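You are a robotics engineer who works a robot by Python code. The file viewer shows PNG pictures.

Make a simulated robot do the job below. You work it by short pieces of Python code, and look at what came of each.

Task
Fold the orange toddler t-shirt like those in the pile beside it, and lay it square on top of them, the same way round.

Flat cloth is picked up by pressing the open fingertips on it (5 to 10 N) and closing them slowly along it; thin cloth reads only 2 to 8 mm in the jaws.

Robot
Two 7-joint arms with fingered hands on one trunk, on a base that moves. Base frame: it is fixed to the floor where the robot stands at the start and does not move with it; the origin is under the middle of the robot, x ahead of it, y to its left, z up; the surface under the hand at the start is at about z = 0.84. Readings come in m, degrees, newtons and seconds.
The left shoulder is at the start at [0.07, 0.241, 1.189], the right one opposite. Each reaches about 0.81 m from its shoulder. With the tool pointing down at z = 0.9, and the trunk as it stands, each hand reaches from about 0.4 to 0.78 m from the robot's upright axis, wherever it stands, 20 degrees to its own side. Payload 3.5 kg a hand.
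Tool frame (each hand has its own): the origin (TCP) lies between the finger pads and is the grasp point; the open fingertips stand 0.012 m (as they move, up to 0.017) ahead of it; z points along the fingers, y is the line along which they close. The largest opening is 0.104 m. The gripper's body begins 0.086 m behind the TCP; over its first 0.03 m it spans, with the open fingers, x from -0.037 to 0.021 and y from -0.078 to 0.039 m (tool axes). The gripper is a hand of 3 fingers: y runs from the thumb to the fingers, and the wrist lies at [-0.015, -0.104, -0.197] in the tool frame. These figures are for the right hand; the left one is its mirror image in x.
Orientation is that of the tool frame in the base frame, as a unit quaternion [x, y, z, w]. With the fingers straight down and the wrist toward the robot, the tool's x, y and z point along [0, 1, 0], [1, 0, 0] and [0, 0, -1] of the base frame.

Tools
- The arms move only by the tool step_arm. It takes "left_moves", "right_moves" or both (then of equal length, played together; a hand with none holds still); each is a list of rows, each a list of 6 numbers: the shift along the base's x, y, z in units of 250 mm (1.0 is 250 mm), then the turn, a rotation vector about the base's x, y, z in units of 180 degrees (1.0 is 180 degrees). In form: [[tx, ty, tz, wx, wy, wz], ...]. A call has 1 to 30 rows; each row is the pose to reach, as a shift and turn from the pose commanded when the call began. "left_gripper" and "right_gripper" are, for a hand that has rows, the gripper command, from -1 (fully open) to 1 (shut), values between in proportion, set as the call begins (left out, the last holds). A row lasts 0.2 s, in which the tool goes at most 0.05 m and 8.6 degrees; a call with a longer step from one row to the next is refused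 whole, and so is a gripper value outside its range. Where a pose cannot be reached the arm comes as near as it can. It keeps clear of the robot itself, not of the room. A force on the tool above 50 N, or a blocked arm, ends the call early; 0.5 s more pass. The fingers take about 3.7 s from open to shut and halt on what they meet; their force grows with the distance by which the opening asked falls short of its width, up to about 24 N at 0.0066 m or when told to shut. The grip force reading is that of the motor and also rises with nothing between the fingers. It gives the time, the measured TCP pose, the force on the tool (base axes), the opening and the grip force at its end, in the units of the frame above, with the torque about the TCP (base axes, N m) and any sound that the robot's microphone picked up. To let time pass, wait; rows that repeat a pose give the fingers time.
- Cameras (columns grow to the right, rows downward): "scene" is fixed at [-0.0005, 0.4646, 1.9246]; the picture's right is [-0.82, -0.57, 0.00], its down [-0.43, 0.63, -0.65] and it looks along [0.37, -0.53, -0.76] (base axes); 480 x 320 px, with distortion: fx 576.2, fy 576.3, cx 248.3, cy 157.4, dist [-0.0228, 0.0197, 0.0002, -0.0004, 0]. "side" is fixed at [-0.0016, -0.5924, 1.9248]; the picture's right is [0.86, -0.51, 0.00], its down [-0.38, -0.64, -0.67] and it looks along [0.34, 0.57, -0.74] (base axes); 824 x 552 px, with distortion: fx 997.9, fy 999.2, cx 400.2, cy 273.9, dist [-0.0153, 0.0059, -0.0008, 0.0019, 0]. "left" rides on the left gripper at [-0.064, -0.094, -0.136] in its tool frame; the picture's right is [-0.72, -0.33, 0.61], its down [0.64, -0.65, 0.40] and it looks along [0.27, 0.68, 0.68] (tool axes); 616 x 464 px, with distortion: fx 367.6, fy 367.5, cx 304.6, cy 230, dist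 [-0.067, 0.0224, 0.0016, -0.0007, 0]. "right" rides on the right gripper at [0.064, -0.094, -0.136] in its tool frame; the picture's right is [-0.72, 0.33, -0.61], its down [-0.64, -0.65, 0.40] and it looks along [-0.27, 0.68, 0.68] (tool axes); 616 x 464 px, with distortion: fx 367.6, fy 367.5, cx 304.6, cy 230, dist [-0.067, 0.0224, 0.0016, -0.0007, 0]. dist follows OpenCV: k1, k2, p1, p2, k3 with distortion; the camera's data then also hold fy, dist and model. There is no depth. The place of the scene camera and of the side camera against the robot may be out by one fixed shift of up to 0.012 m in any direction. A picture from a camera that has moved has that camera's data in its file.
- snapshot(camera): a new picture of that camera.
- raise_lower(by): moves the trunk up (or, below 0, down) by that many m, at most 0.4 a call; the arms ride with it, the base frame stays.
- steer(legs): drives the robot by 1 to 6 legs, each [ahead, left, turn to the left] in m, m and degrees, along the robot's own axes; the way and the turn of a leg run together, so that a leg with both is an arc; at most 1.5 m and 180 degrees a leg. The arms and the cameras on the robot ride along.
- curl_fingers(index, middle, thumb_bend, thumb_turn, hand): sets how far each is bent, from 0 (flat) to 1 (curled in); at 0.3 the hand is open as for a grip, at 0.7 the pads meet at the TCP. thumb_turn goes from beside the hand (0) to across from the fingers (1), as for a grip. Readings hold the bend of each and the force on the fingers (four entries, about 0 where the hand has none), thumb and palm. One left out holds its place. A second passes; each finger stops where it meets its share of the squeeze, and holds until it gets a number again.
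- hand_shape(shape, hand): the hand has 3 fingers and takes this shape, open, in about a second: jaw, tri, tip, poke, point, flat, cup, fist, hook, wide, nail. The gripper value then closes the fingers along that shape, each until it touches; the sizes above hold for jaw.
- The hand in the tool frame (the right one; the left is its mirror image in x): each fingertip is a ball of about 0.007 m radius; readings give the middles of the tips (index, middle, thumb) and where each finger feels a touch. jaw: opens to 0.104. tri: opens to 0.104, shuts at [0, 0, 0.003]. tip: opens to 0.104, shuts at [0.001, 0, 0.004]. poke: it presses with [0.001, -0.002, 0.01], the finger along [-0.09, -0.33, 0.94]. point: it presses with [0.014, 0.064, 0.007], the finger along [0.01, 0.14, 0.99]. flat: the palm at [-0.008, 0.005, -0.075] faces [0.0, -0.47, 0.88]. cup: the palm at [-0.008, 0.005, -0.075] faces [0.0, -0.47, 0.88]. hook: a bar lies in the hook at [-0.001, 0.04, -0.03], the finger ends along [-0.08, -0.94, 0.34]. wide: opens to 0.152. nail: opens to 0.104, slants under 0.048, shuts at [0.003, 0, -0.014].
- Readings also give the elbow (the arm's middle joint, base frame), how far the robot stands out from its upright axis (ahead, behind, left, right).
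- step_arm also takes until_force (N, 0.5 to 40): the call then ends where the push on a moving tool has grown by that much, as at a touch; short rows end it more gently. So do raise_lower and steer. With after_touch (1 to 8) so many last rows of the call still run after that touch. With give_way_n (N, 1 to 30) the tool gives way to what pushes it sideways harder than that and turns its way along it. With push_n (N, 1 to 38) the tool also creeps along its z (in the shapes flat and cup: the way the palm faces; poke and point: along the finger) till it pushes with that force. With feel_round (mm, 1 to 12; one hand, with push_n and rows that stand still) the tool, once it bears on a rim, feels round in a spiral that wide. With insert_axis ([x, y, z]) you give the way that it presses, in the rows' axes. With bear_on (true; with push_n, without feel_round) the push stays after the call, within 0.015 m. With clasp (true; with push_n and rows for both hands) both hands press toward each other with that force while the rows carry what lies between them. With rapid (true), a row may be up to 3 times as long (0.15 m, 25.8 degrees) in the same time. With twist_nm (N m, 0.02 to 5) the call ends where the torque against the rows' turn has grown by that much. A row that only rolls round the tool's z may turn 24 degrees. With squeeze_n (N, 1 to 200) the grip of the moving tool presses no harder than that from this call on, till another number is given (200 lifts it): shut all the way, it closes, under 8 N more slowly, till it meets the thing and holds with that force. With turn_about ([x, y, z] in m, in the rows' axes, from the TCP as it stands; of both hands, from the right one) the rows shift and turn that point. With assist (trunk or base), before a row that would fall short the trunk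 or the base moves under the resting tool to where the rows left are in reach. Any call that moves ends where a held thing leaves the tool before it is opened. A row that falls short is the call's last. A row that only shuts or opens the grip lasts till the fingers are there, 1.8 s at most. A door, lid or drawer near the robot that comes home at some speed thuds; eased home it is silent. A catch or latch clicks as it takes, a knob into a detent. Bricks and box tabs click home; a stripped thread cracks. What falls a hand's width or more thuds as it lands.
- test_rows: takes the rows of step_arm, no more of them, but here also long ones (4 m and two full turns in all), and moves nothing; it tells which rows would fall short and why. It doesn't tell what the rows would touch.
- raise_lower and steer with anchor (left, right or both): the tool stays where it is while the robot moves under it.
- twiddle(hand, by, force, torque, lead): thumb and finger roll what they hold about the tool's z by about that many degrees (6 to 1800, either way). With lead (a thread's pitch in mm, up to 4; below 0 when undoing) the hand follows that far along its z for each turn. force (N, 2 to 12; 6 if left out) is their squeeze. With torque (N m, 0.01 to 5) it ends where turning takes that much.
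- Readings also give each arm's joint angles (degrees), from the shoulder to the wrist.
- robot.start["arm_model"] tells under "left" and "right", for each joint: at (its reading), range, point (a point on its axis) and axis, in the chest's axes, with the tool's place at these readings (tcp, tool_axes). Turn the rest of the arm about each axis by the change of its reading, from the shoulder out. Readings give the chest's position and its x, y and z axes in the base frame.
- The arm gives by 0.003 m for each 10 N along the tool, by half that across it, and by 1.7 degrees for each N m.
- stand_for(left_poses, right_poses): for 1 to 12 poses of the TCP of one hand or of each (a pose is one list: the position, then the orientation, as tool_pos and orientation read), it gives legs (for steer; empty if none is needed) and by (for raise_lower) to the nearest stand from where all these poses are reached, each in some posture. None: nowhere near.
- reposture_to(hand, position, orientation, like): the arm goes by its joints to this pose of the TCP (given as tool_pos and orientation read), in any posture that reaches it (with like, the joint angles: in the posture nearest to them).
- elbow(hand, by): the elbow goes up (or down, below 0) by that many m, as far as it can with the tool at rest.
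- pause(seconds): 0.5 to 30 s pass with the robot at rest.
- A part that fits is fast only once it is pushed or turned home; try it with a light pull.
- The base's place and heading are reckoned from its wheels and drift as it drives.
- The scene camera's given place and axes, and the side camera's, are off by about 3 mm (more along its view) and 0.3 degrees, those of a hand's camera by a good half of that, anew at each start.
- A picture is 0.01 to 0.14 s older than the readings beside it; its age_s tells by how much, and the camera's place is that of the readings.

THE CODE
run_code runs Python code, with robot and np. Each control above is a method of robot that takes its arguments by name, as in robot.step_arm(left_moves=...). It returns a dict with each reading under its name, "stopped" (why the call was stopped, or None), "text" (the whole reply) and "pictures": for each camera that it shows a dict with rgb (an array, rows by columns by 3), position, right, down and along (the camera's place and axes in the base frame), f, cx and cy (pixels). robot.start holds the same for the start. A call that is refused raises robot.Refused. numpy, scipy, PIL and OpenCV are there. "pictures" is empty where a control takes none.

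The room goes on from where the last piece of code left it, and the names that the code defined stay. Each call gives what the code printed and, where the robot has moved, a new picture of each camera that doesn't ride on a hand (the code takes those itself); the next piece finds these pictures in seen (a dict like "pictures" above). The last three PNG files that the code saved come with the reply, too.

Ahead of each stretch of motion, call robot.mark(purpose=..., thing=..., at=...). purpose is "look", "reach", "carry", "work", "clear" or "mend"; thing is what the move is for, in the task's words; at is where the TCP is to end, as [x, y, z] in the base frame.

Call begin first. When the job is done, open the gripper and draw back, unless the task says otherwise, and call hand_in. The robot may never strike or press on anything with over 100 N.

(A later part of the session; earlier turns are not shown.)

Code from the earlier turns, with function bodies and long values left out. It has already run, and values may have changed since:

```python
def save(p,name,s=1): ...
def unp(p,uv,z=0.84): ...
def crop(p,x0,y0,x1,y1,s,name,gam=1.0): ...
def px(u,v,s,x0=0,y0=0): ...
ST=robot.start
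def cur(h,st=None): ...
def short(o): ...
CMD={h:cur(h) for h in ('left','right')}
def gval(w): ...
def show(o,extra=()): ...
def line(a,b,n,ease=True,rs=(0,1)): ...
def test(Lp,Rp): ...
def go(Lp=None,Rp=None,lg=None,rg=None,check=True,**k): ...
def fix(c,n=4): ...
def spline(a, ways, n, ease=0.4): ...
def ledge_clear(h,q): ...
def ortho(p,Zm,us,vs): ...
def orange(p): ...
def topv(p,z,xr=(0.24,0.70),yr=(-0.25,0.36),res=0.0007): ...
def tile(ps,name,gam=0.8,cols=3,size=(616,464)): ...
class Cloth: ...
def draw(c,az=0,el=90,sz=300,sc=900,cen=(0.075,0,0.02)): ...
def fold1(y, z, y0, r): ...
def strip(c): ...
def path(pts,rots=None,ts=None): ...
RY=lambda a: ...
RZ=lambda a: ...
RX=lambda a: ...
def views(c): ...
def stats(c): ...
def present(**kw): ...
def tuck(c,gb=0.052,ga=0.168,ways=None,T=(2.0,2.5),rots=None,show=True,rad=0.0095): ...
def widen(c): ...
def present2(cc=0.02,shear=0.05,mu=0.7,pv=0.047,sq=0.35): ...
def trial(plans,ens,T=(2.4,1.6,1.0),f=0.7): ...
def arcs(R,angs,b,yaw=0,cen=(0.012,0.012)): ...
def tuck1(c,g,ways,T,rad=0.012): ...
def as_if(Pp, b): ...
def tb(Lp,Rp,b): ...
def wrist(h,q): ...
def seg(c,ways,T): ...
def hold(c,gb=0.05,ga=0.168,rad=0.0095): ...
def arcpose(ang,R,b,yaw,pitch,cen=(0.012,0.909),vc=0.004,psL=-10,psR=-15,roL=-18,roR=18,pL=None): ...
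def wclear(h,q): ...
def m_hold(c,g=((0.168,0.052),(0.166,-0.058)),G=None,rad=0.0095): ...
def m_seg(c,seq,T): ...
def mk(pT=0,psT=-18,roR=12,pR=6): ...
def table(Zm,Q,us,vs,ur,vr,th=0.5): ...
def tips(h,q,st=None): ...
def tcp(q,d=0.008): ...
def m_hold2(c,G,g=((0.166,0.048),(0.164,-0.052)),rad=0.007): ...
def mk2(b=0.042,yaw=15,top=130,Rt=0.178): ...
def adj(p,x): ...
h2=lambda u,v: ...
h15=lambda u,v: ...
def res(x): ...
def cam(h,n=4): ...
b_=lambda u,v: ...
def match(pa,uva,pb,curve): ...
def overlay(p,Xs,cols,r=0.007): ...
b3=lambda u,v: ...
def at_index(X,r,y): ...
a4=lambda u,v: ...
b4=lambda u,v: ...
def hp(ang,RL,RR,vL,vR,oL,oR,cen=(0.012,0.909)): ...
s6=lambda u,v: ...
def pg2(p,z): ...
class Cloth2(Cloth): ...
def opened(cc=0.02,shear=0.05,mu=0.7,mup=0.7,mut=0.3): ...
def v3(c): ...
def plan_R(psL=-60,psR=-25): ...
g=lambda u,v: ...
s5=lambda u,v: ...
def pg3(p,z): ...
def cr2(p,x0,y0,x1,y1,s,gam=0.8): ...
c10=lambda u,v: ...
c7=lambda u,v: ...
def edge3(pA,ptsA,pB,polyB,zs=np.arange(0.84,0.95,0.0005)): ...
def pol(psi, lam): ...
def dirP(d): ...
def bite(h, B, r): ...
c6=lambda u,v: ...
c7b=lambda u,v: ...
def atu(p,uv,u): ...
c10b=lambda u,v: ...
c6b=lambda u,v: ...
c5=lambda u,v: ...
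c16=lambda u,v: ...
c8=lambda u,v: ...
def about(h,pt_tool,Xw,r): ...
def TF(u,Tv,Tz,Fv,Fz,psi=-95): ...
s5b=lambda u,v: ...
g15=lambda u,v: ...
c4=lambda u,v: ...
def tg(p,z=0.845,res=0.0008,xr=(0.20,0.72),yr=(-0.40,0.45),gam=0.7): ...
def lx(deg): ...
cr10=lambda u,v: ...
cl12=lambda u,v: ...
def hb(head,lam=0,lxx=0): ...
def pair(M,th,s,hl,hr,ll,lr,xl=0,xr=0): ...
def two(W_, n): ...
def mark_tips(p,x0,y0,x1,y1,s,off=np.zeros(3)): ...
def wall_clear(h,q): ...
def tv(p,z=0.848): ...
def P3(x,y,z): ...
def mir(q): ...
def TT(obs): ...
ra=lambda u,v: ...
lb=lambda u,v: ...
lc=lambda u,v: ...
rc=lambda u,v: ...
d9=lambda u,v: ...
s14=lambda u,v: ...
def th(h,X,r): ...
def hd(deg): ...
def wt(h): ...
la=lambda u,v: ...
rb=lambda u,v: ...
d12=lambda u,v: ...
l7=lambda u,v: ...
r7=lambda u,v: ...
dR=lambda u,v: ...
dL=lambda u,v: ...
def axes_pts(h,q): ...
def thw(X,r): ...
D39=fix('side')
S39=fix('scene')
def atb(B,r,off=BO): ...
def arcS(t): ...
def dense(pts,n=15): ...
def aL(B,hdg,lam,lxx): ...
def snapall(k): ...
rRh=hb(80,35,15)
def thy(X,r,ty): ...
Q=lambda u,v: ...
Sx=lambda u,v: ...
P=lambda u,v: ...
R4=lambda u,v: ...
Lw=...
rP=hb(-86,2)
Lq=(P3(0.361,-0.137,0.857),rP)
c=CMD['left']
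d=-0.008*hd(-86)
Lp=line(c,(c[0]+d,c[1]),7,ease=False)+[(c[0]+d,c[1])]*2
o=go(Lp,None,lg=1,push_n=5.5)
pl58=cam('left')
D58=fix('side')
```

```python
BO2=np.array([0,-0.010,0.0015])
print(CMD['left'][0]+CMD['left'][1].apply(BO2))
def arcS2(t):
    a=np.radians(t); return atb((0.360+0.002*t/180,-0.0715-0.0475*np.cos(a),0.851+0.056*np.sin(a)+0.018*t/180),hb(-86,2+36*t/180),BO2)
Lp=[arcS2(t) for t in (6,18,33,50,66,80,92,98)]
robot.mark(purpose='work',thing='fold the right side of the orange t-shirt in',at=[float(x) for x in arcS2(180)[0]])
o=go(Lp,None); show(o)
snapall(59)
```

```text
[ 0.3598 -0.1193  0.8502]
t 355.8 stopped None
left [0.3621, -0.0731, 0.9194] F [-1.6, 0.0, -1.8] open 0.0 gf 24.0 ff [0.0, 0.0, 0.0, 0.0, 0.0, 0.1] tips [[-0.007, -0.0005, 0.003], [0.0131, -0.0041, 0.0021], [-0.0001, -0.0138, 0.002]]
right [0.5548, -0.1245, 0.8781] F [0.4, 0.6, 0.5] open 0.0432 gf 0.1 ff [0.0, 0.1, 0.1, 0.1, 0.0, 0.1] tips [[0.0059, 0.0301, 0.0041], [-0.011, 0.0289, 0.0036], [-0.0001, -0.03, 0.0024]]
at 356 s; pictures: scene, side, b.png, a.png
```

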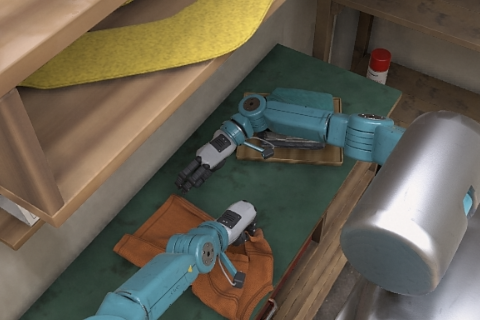

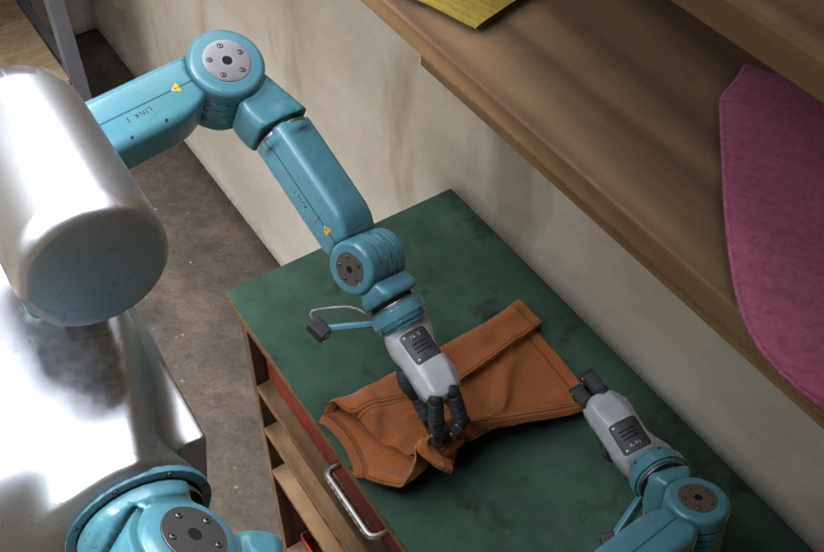

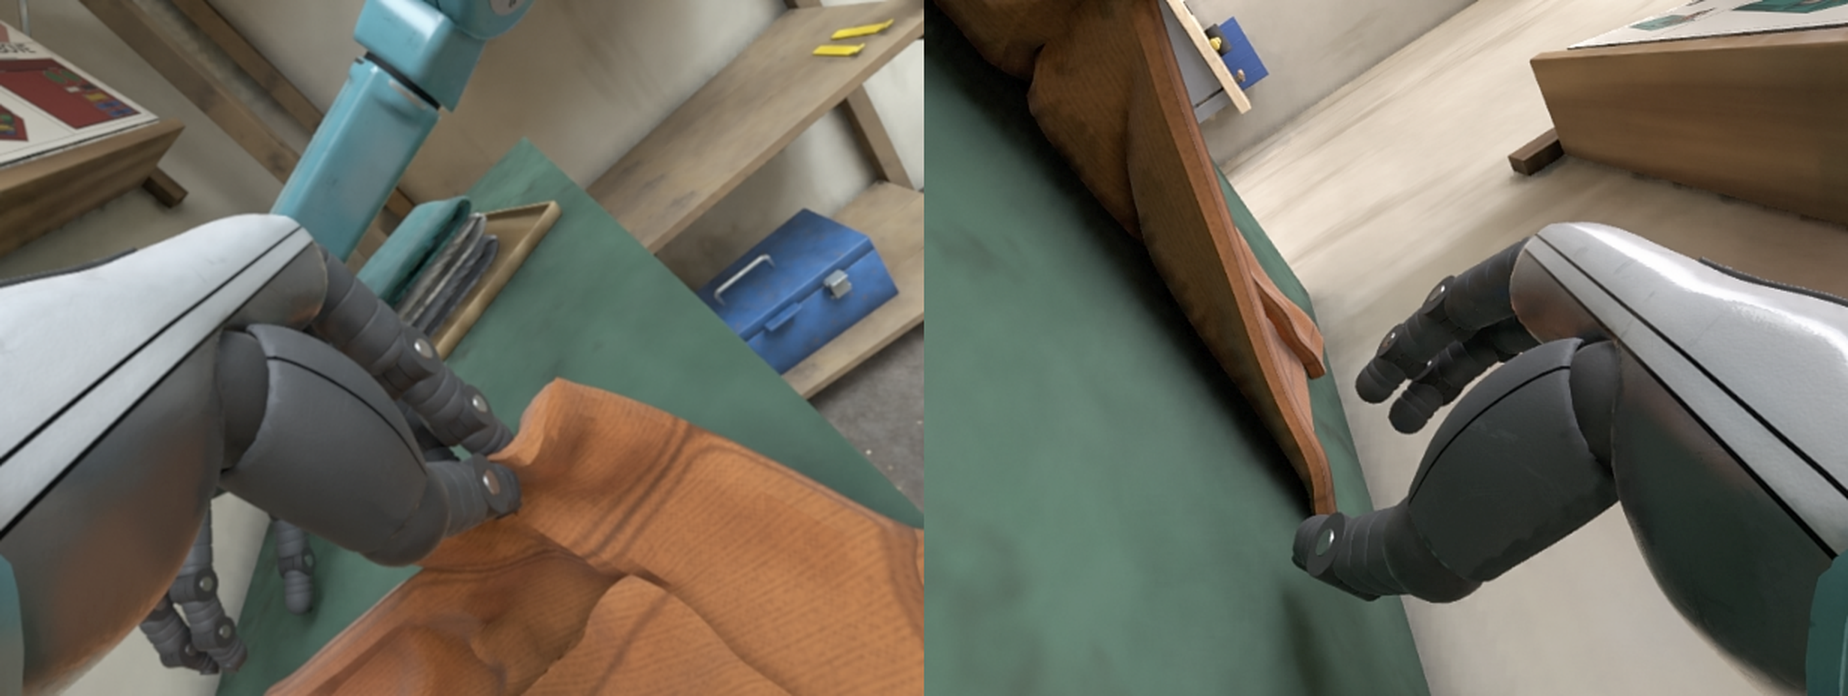

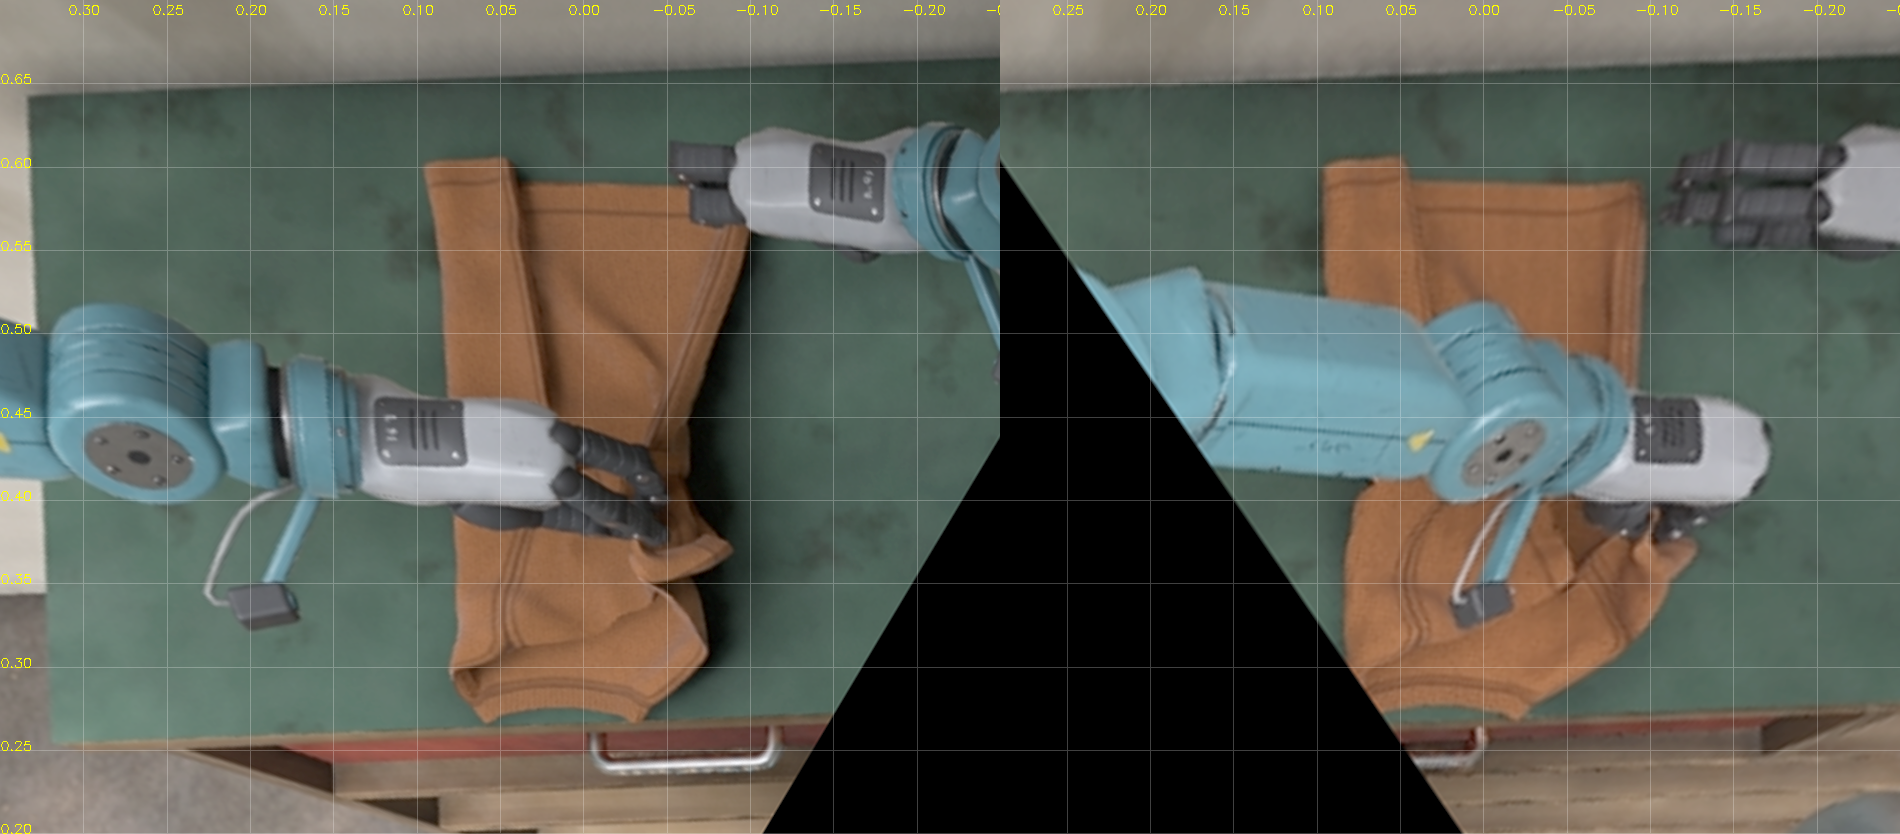

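```python
crop(pr59,100,60,300,360,5,'a.png',0.6)
save(cr2(D59,450,380,600,460,11),'c.png')
```

```text
at 356 s; pictures: a.png, c.png
```

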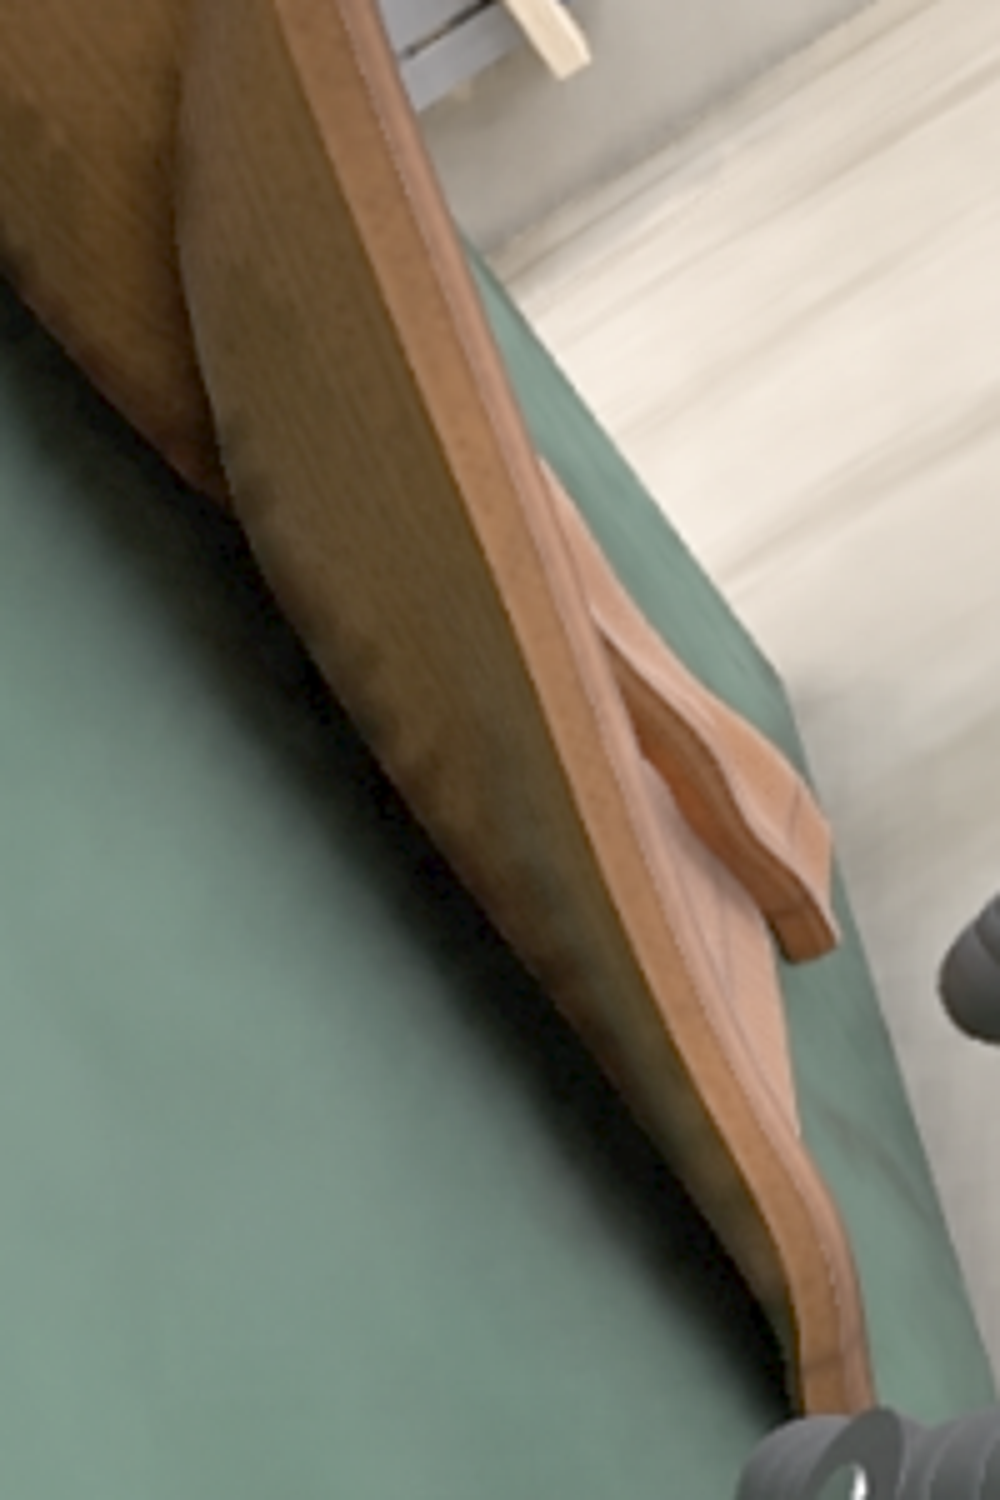

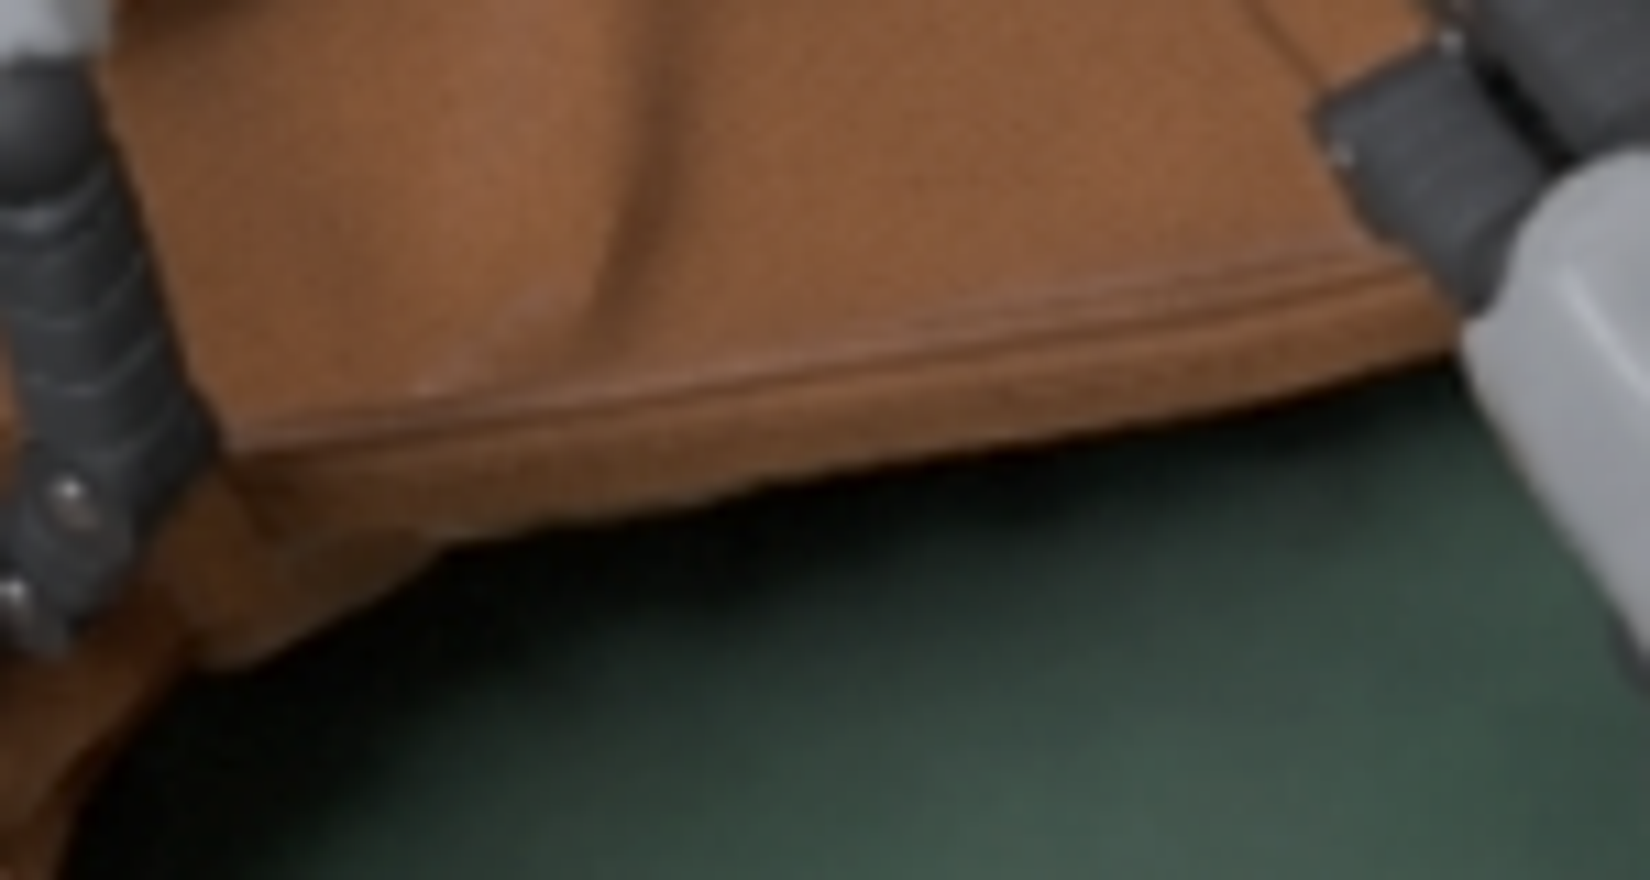

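```python
eD=dense([px(u,v,11,450,380) for u,v in [(270,540),(450,525),(750,485),(1000,440),(1250,400),(1470,345),(1600,300)]],25)
for q in [(275,0),(370,260),(470,510),(560,760),(640,960),(720,1140),(785,1280)]:
    a=px(*q,5,100,60); print(q,min((TT([(pr59,a),(D59,e)]) for e in eD),key=lambda r:r[1][0]))
for q in [(0,260),(225,500),(300,640),(500,930),(700,1210),(790,1340)]: print('foot',np.round(unp(pr59,[px(*q,5,100,60)],0.843)[0],4))
```

```text
(275, 0) (array([ 0.4332, -0.074 ,  0.8851]), array([0.0001, 0.0001]))
(370, 260) (array([ 0.456 , -0.0786,  0.8785]), array([0.0002, 0.0002]))
(470, 510) (array([ 0.4799, -0.0842,  0.8729]), array([0.0001, 0.0001]))
(560, 760) (array([ 0.5051, -0.0883,  0.8656]), array([0.0002, 0.0002]))
(640, 960) (array([ 0.5266, -0.0925,  0.86  ]), array([0., 0.]))
(720, 1140) (array([ 0.5481, -0.0961,  0.8553]), array([0., 0.]))
(785, 1280) (array([ 0.5665, -0.0985,  0.8513]), array([0.0001, 0.0001]))
foot [ 0.4367 -0.0536  0.843 ]
foot [ 0.4698 -0.0453  0.843 ]
foot [ 0.4858 -0.0573  0.843 ]
foot [ 0.5237 -0.0696  0.843 ]
foot [ 0.5634 -0.0809  0.843 ]
foot [ 0.582  -0.0874  0.843 ]
at 356 s; pictures: none, as the robot has not moved
```

```python
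CMD['right']=cur('right')
W=[th('right',X,rRh) for X in [(0.528,-0.128,0.853),(0.508,-0.103,0.851),(0.505,-0.082,0.851),(0.525,-0.080,0.851),(0.550,-0.082,0.8515),(0.560,-0.083,0.853)]]
Rp=spline(CMD['right'],W,14)
print([np.round(p+r.apply(ST['right_fingertips'][2]),3) for p,r in Rp])
print(short(test(None,Rp)))
robot.mark(purpose='reach',thing='right side seam of the orange t-shirt at the hem',at=[float(x) for x in W[-1][0]])
o=go(None,Rp); show(o); print(wt('right'))
snapall(60)
```

```text
[array([ 0.55 , -0.144,  0.857]), array([ 0.543, -0.139,  0.856]), array([ 0.535, -0.133,  0.854]), array([ 0.527, -0.127,  0.853]), array([ 0.519, -0.12 ,  0.852]), array([ 0.512, -0.11 ,  0.851]), array([ 0.506, -0.097,  0.851]), array([ 0.504, -0.085,  0.851]), array([ 0.511, -0.079,  0.851]), array([ 0.524, -0.08 ,  0.851]), array([ 0.536, -0.081,  0.851]), array([ 0.545, -0.082,  0.851]), array([ 0.553, -0.082,  0.852]), array([ 0.56 , -0.083,  0.853])]
['l:ok', 'r:ok']
t 359.1 stopped None
left [0.3621, -0.0735, 0.9194] F [-1.7, 0.2, -1.8] open 0.0 gf 24.2 ff [0.1, 0.0, 0.0, 0.1, 0.0, 0.0] tips [[-0.007, -0.0005, 0.003], [0.0131, -0.0041, 0.0021], [-0.0001, -0.0138, 0.002]]
right [0.5588, -0.0604, 0.8728] F [0.3, 0.9, 0.4] open 0.0435 gf 0.0 ff [0.0, 0.0, 0.1, 0.0, 0.0, 0.0] tips [[0.0059, 0.0301, 0.0041], [-0.011, 0.0289, 0.0036], [-0.0001, -0.03, 0.0024]]
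[array([ 0.5542, -0.0328,  0.886 ]), array([ 0.5701, -0.037 ,  0.8899]), array([ 0.5599, -0.0832,  0.8532])]
at 359 s; pictures: scene, side, b.png, a.png
```

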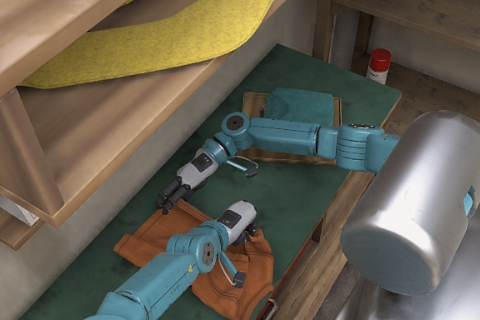

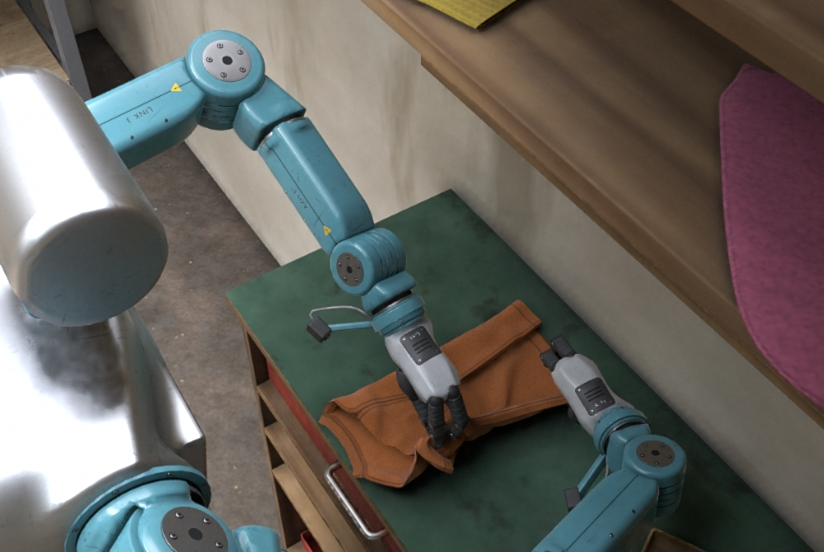

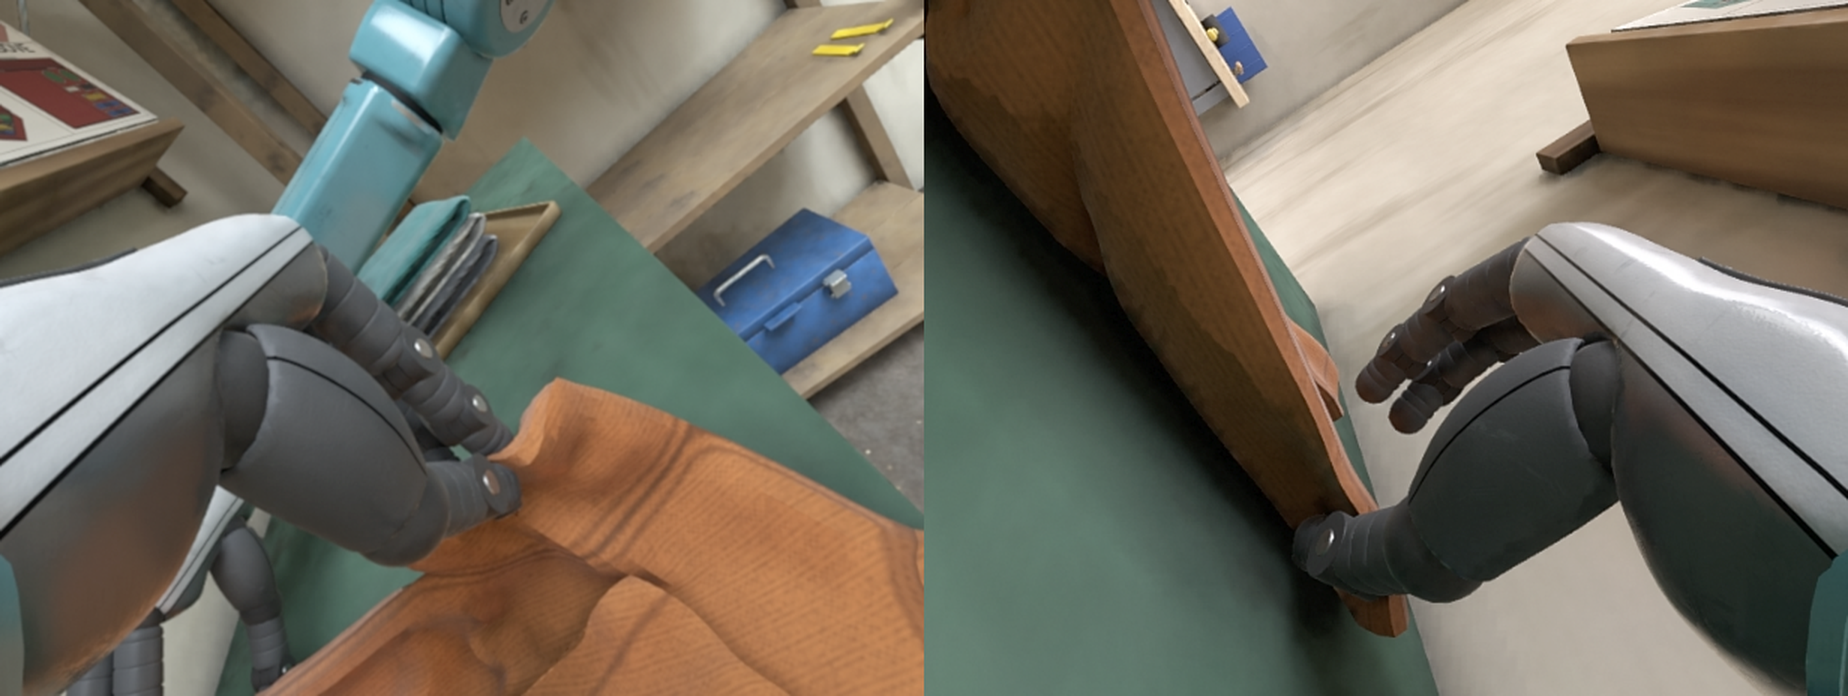

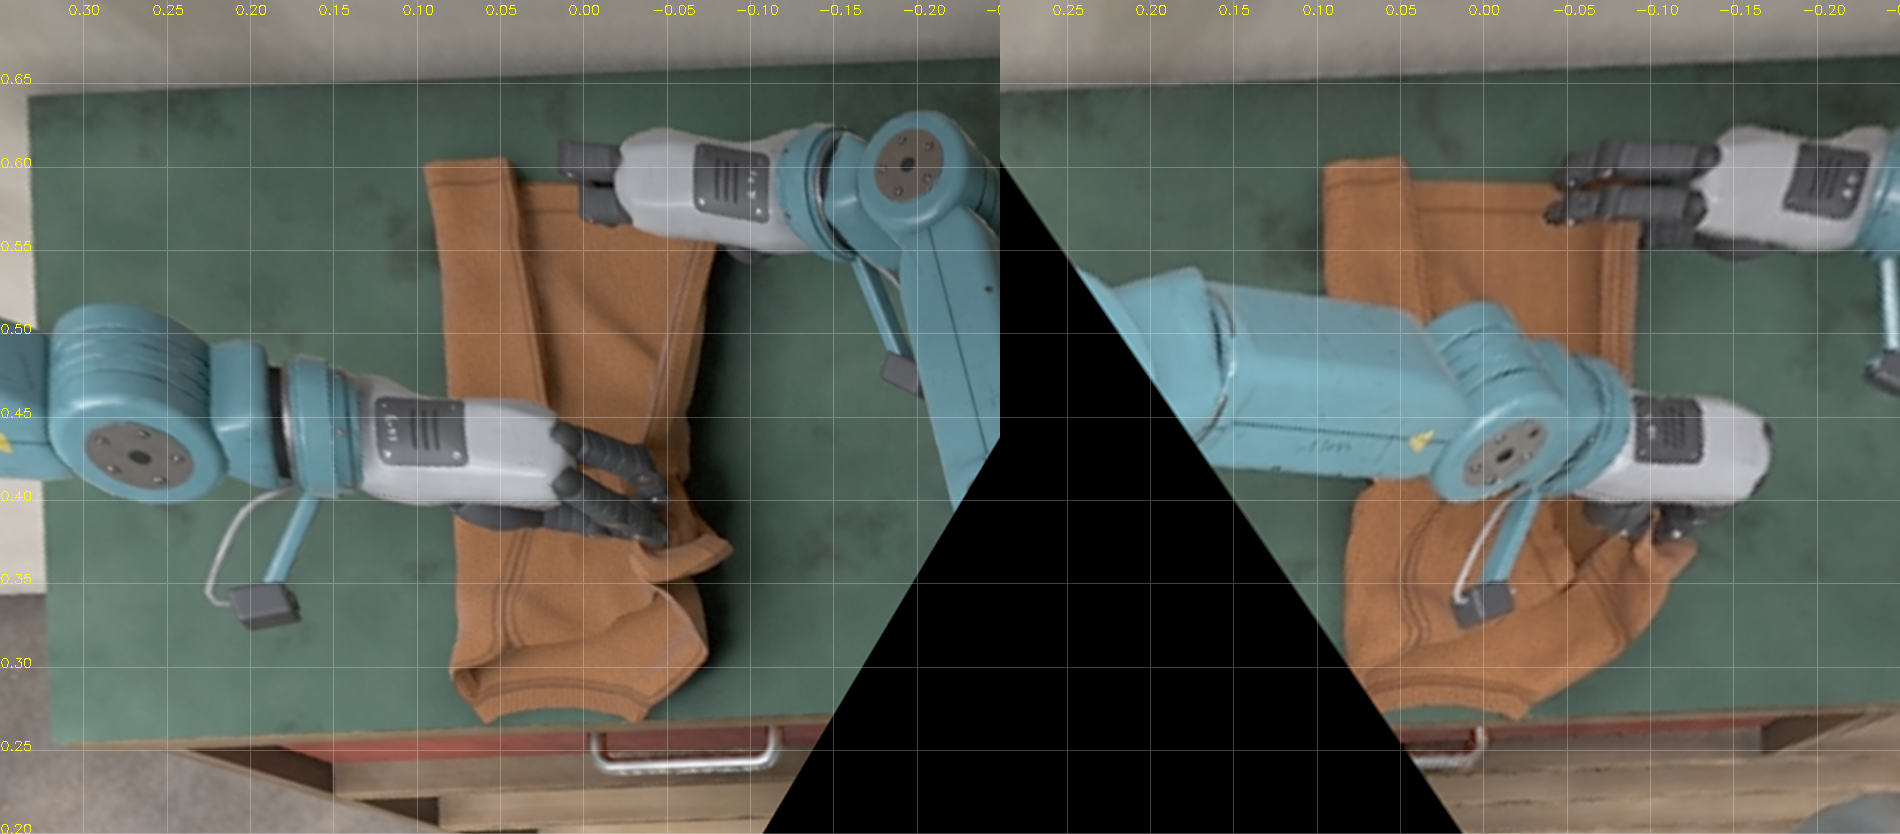

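```python
c=CMD['right']; d=P3(0.003,-0.010,-0.001)
Rp=line(c,(c[0]+d,c[1]),7,ease=False)+[(c[0]+d,c[1])]*2
o=go(None,Rp,rg=1); show(o); print(wt('right'))
snapall(61)
```

```text
t 361.6 stopped None
left [0.362, -0.0735, 0.9194] F [-1.6, 0.2, -1.9] open 0.0 gf 23.8 ff [0.0, 0.1, 0.0, 0.2, 0.0, 0.1] tips [[-0.007, -0.0005, 0.003], [0.0131, -0.0041, 0.0021], [-0.0001, -0.0138, 0.002]]
right [0.562, -0.07, 0.8717] F [0.1, 1.0, 0.5] open 0.0 gf 11.9 ff [0.0, 0.0, 0.1, 0.1, 0.0, 0.0] tips [[0.0068, 0.006, 0.0055], [-0.0118, 0.0025, 0.0052], [0.0005, -0.0076, 0.0044]]
[array([ 0.5572, -0.0609,  0.8693]), array([ 0.5748, -0.0671,  0.8722]), array([ 0.5629, -0.0736,  0.8637])]
at 362 s; pictures: scene, side, b.png, a.png
```

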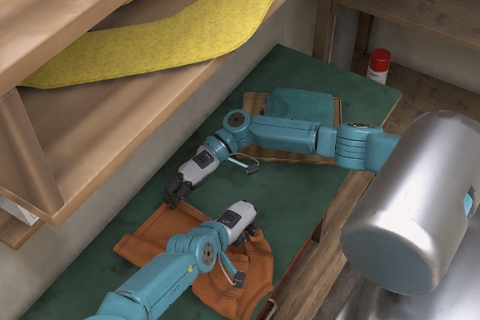

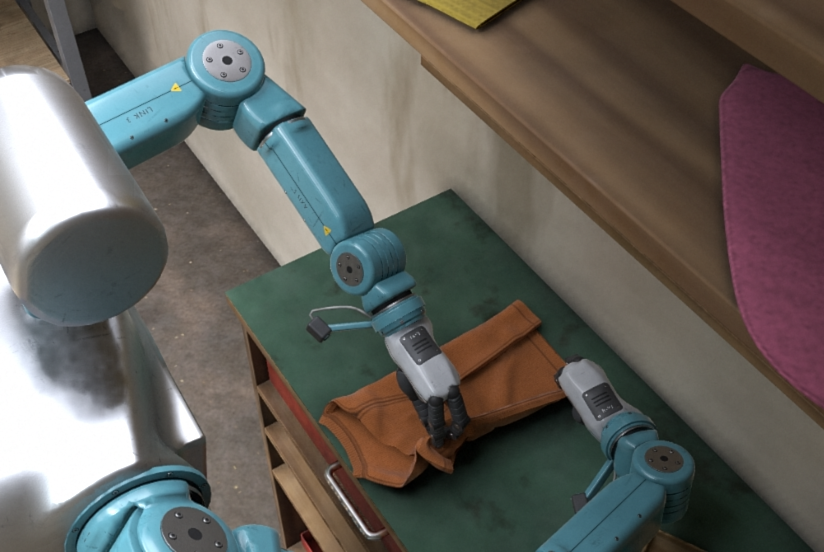

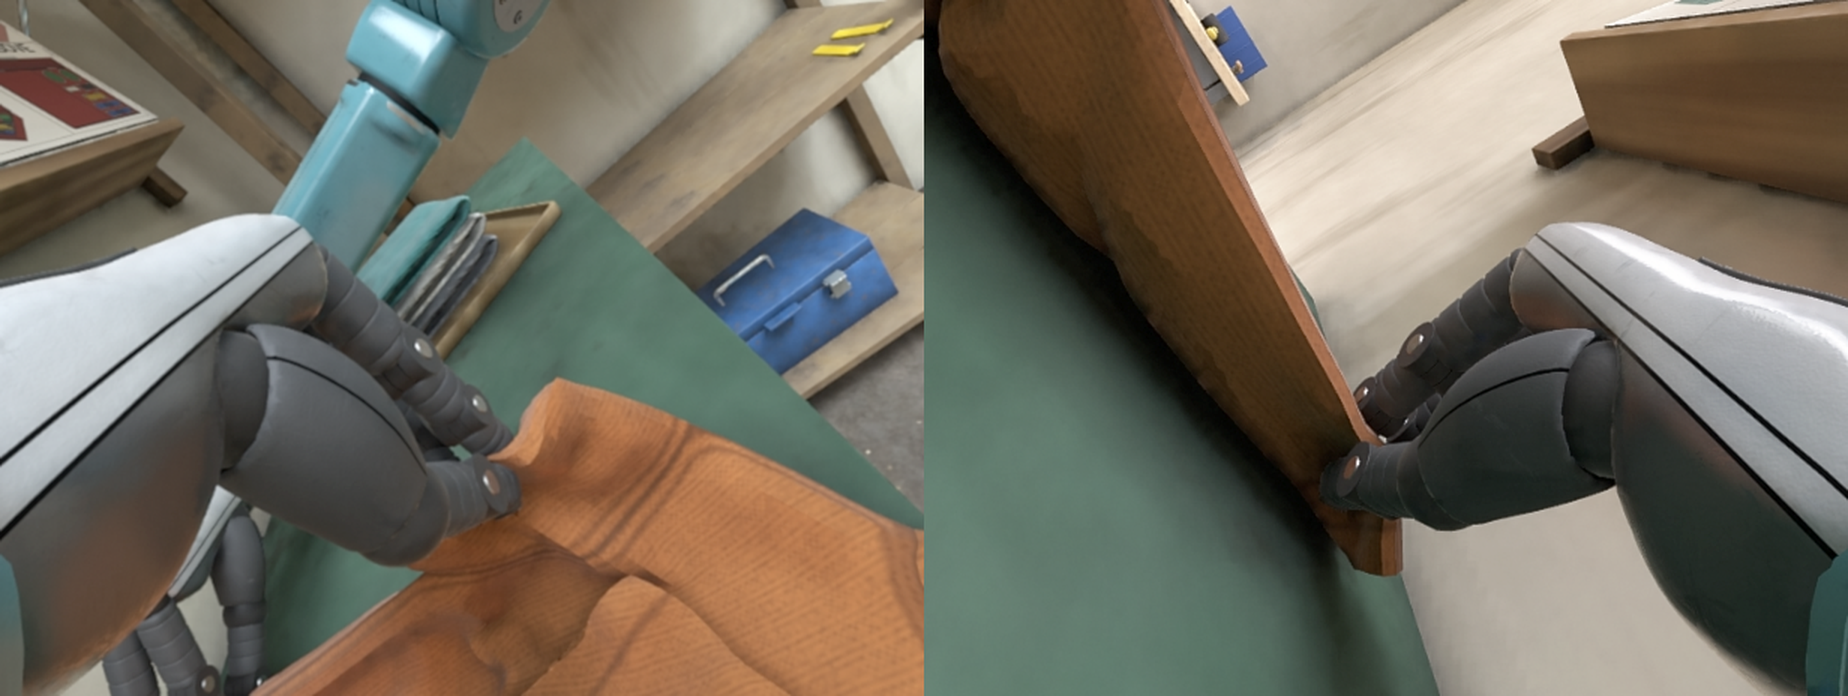

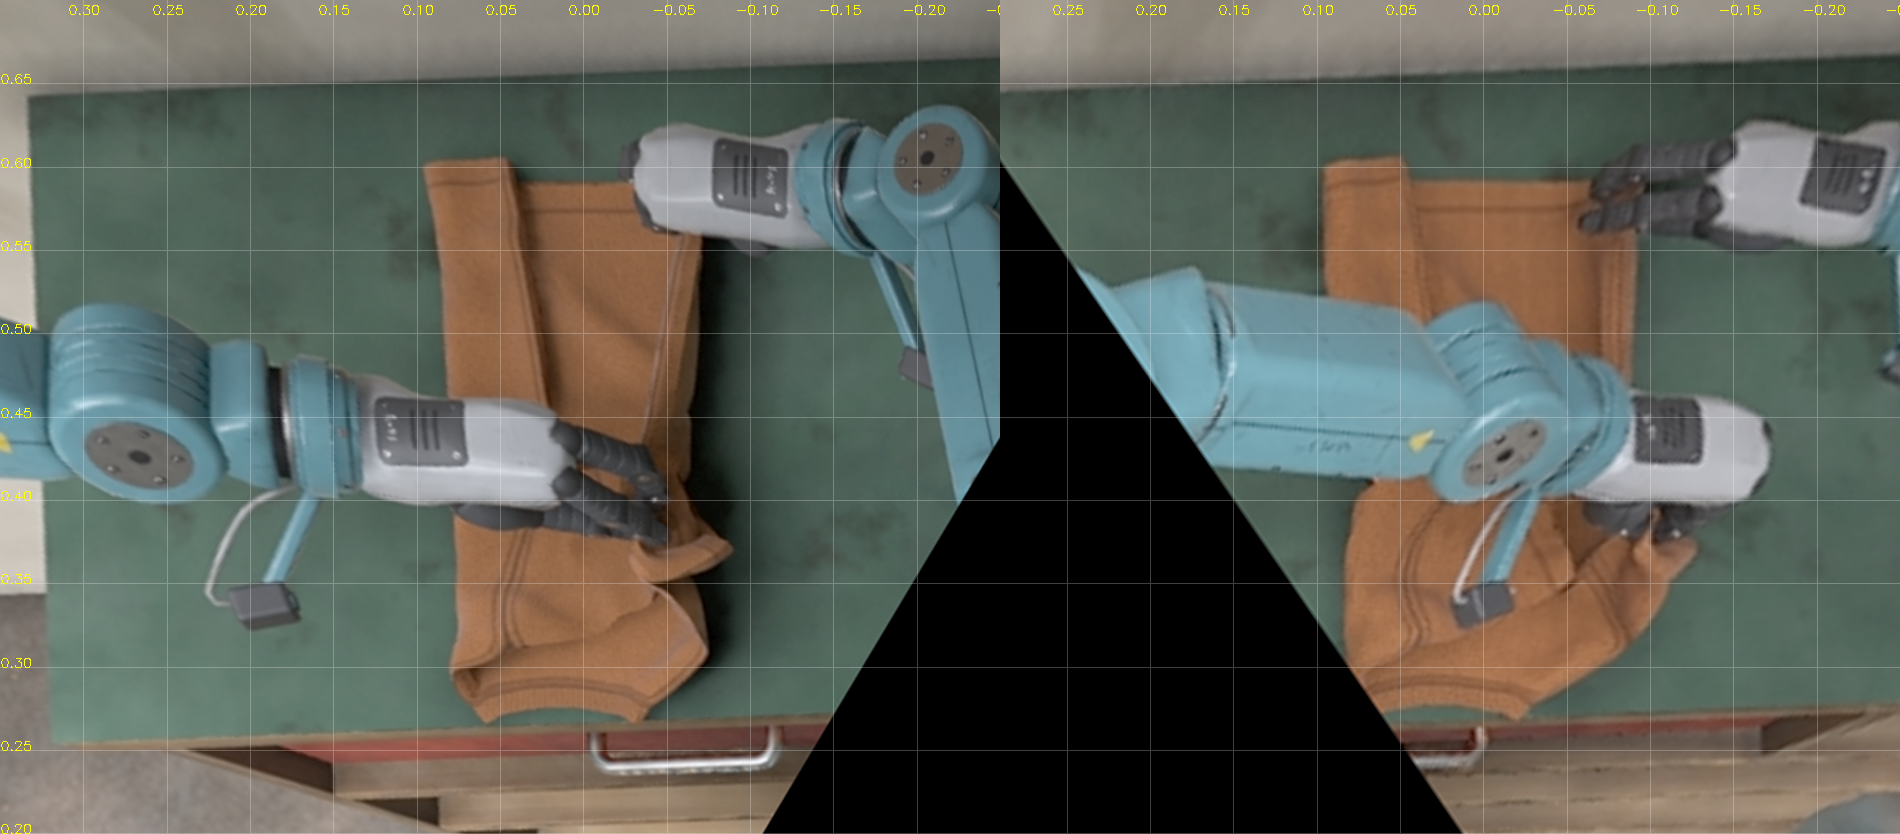

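```python
BR=np.array([0,-0.003,0.004])
def aR(B,hdg,lam,lxx): return atb(B,hb(hdg,lam,lxx),BR)
print(CMD['right'][0]+CMD['right'][1].apply(BR))
Rw=[aR((0.564,-0.062,0.878),82,22,17),aR((0.566,-0.051,0.883),84,6,21),aR((0.567,-0.040,0.880),87,-10,23),aR((0.567,-0.034,0.873),88,-20,24)]
Lw=[atb(B,hb(-86,l),BO2) for B,l in [((0.361,-0.056,0.913),25),((0.362,-0.044,0.903),29),((0.362,-0.035,0.890),33),((0.362,-0.031,0.879),36)]]
Lp,Rp=two(list(zip(Lw,Rw)),12)
print(short(test(Lp,Rp)),min(wclear('right',q) for q in Rp), min(ledge_clear('right',q) for q in Rp),min(wall_clear('right',q) for q in Rp))
robot.mark(purpose='work',thing='fold the right side of the orange t-shirt in',at=[float(x) for x in Rw[-1][0]])
o=go(Lp,Rp); show(o)
snapall(62)
```

```text
[ 0.5631 -0.0703  0.8667]
['l:ok', 'r:ok'] 0.10139512178936905 0.1160100001024842 0.0703235931384143
t 364.5 stopped None
left [0.3632, -0.0384, 0.8839] F [-1.8, -0.3, -2.9] open 0.0 gf 24.3 ff [0.0, 0.0, 0.1, 0.1, 0.0, 0.0] tips [[-0.007, -0.0005, 0.003], [0.0131, -0.0041, 0.0021], [-0.0001, -0.0138, 0.002]]
right [0.5663, -0.0303, 0.8761] F [-0.5, -2.1, -1.4] open 0.0 gf 24.2 ff [0.0, 0.0, 0.0, 0.1, 0.0, 0.0] tips [[0.0071, 0.0044, 0.0035], [-0.0116, -0.0008, 0.0038], [-0.0001, -0.0063, 0.0042]]
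at 365 s; pictures: scene, side, b.png, a.png
```

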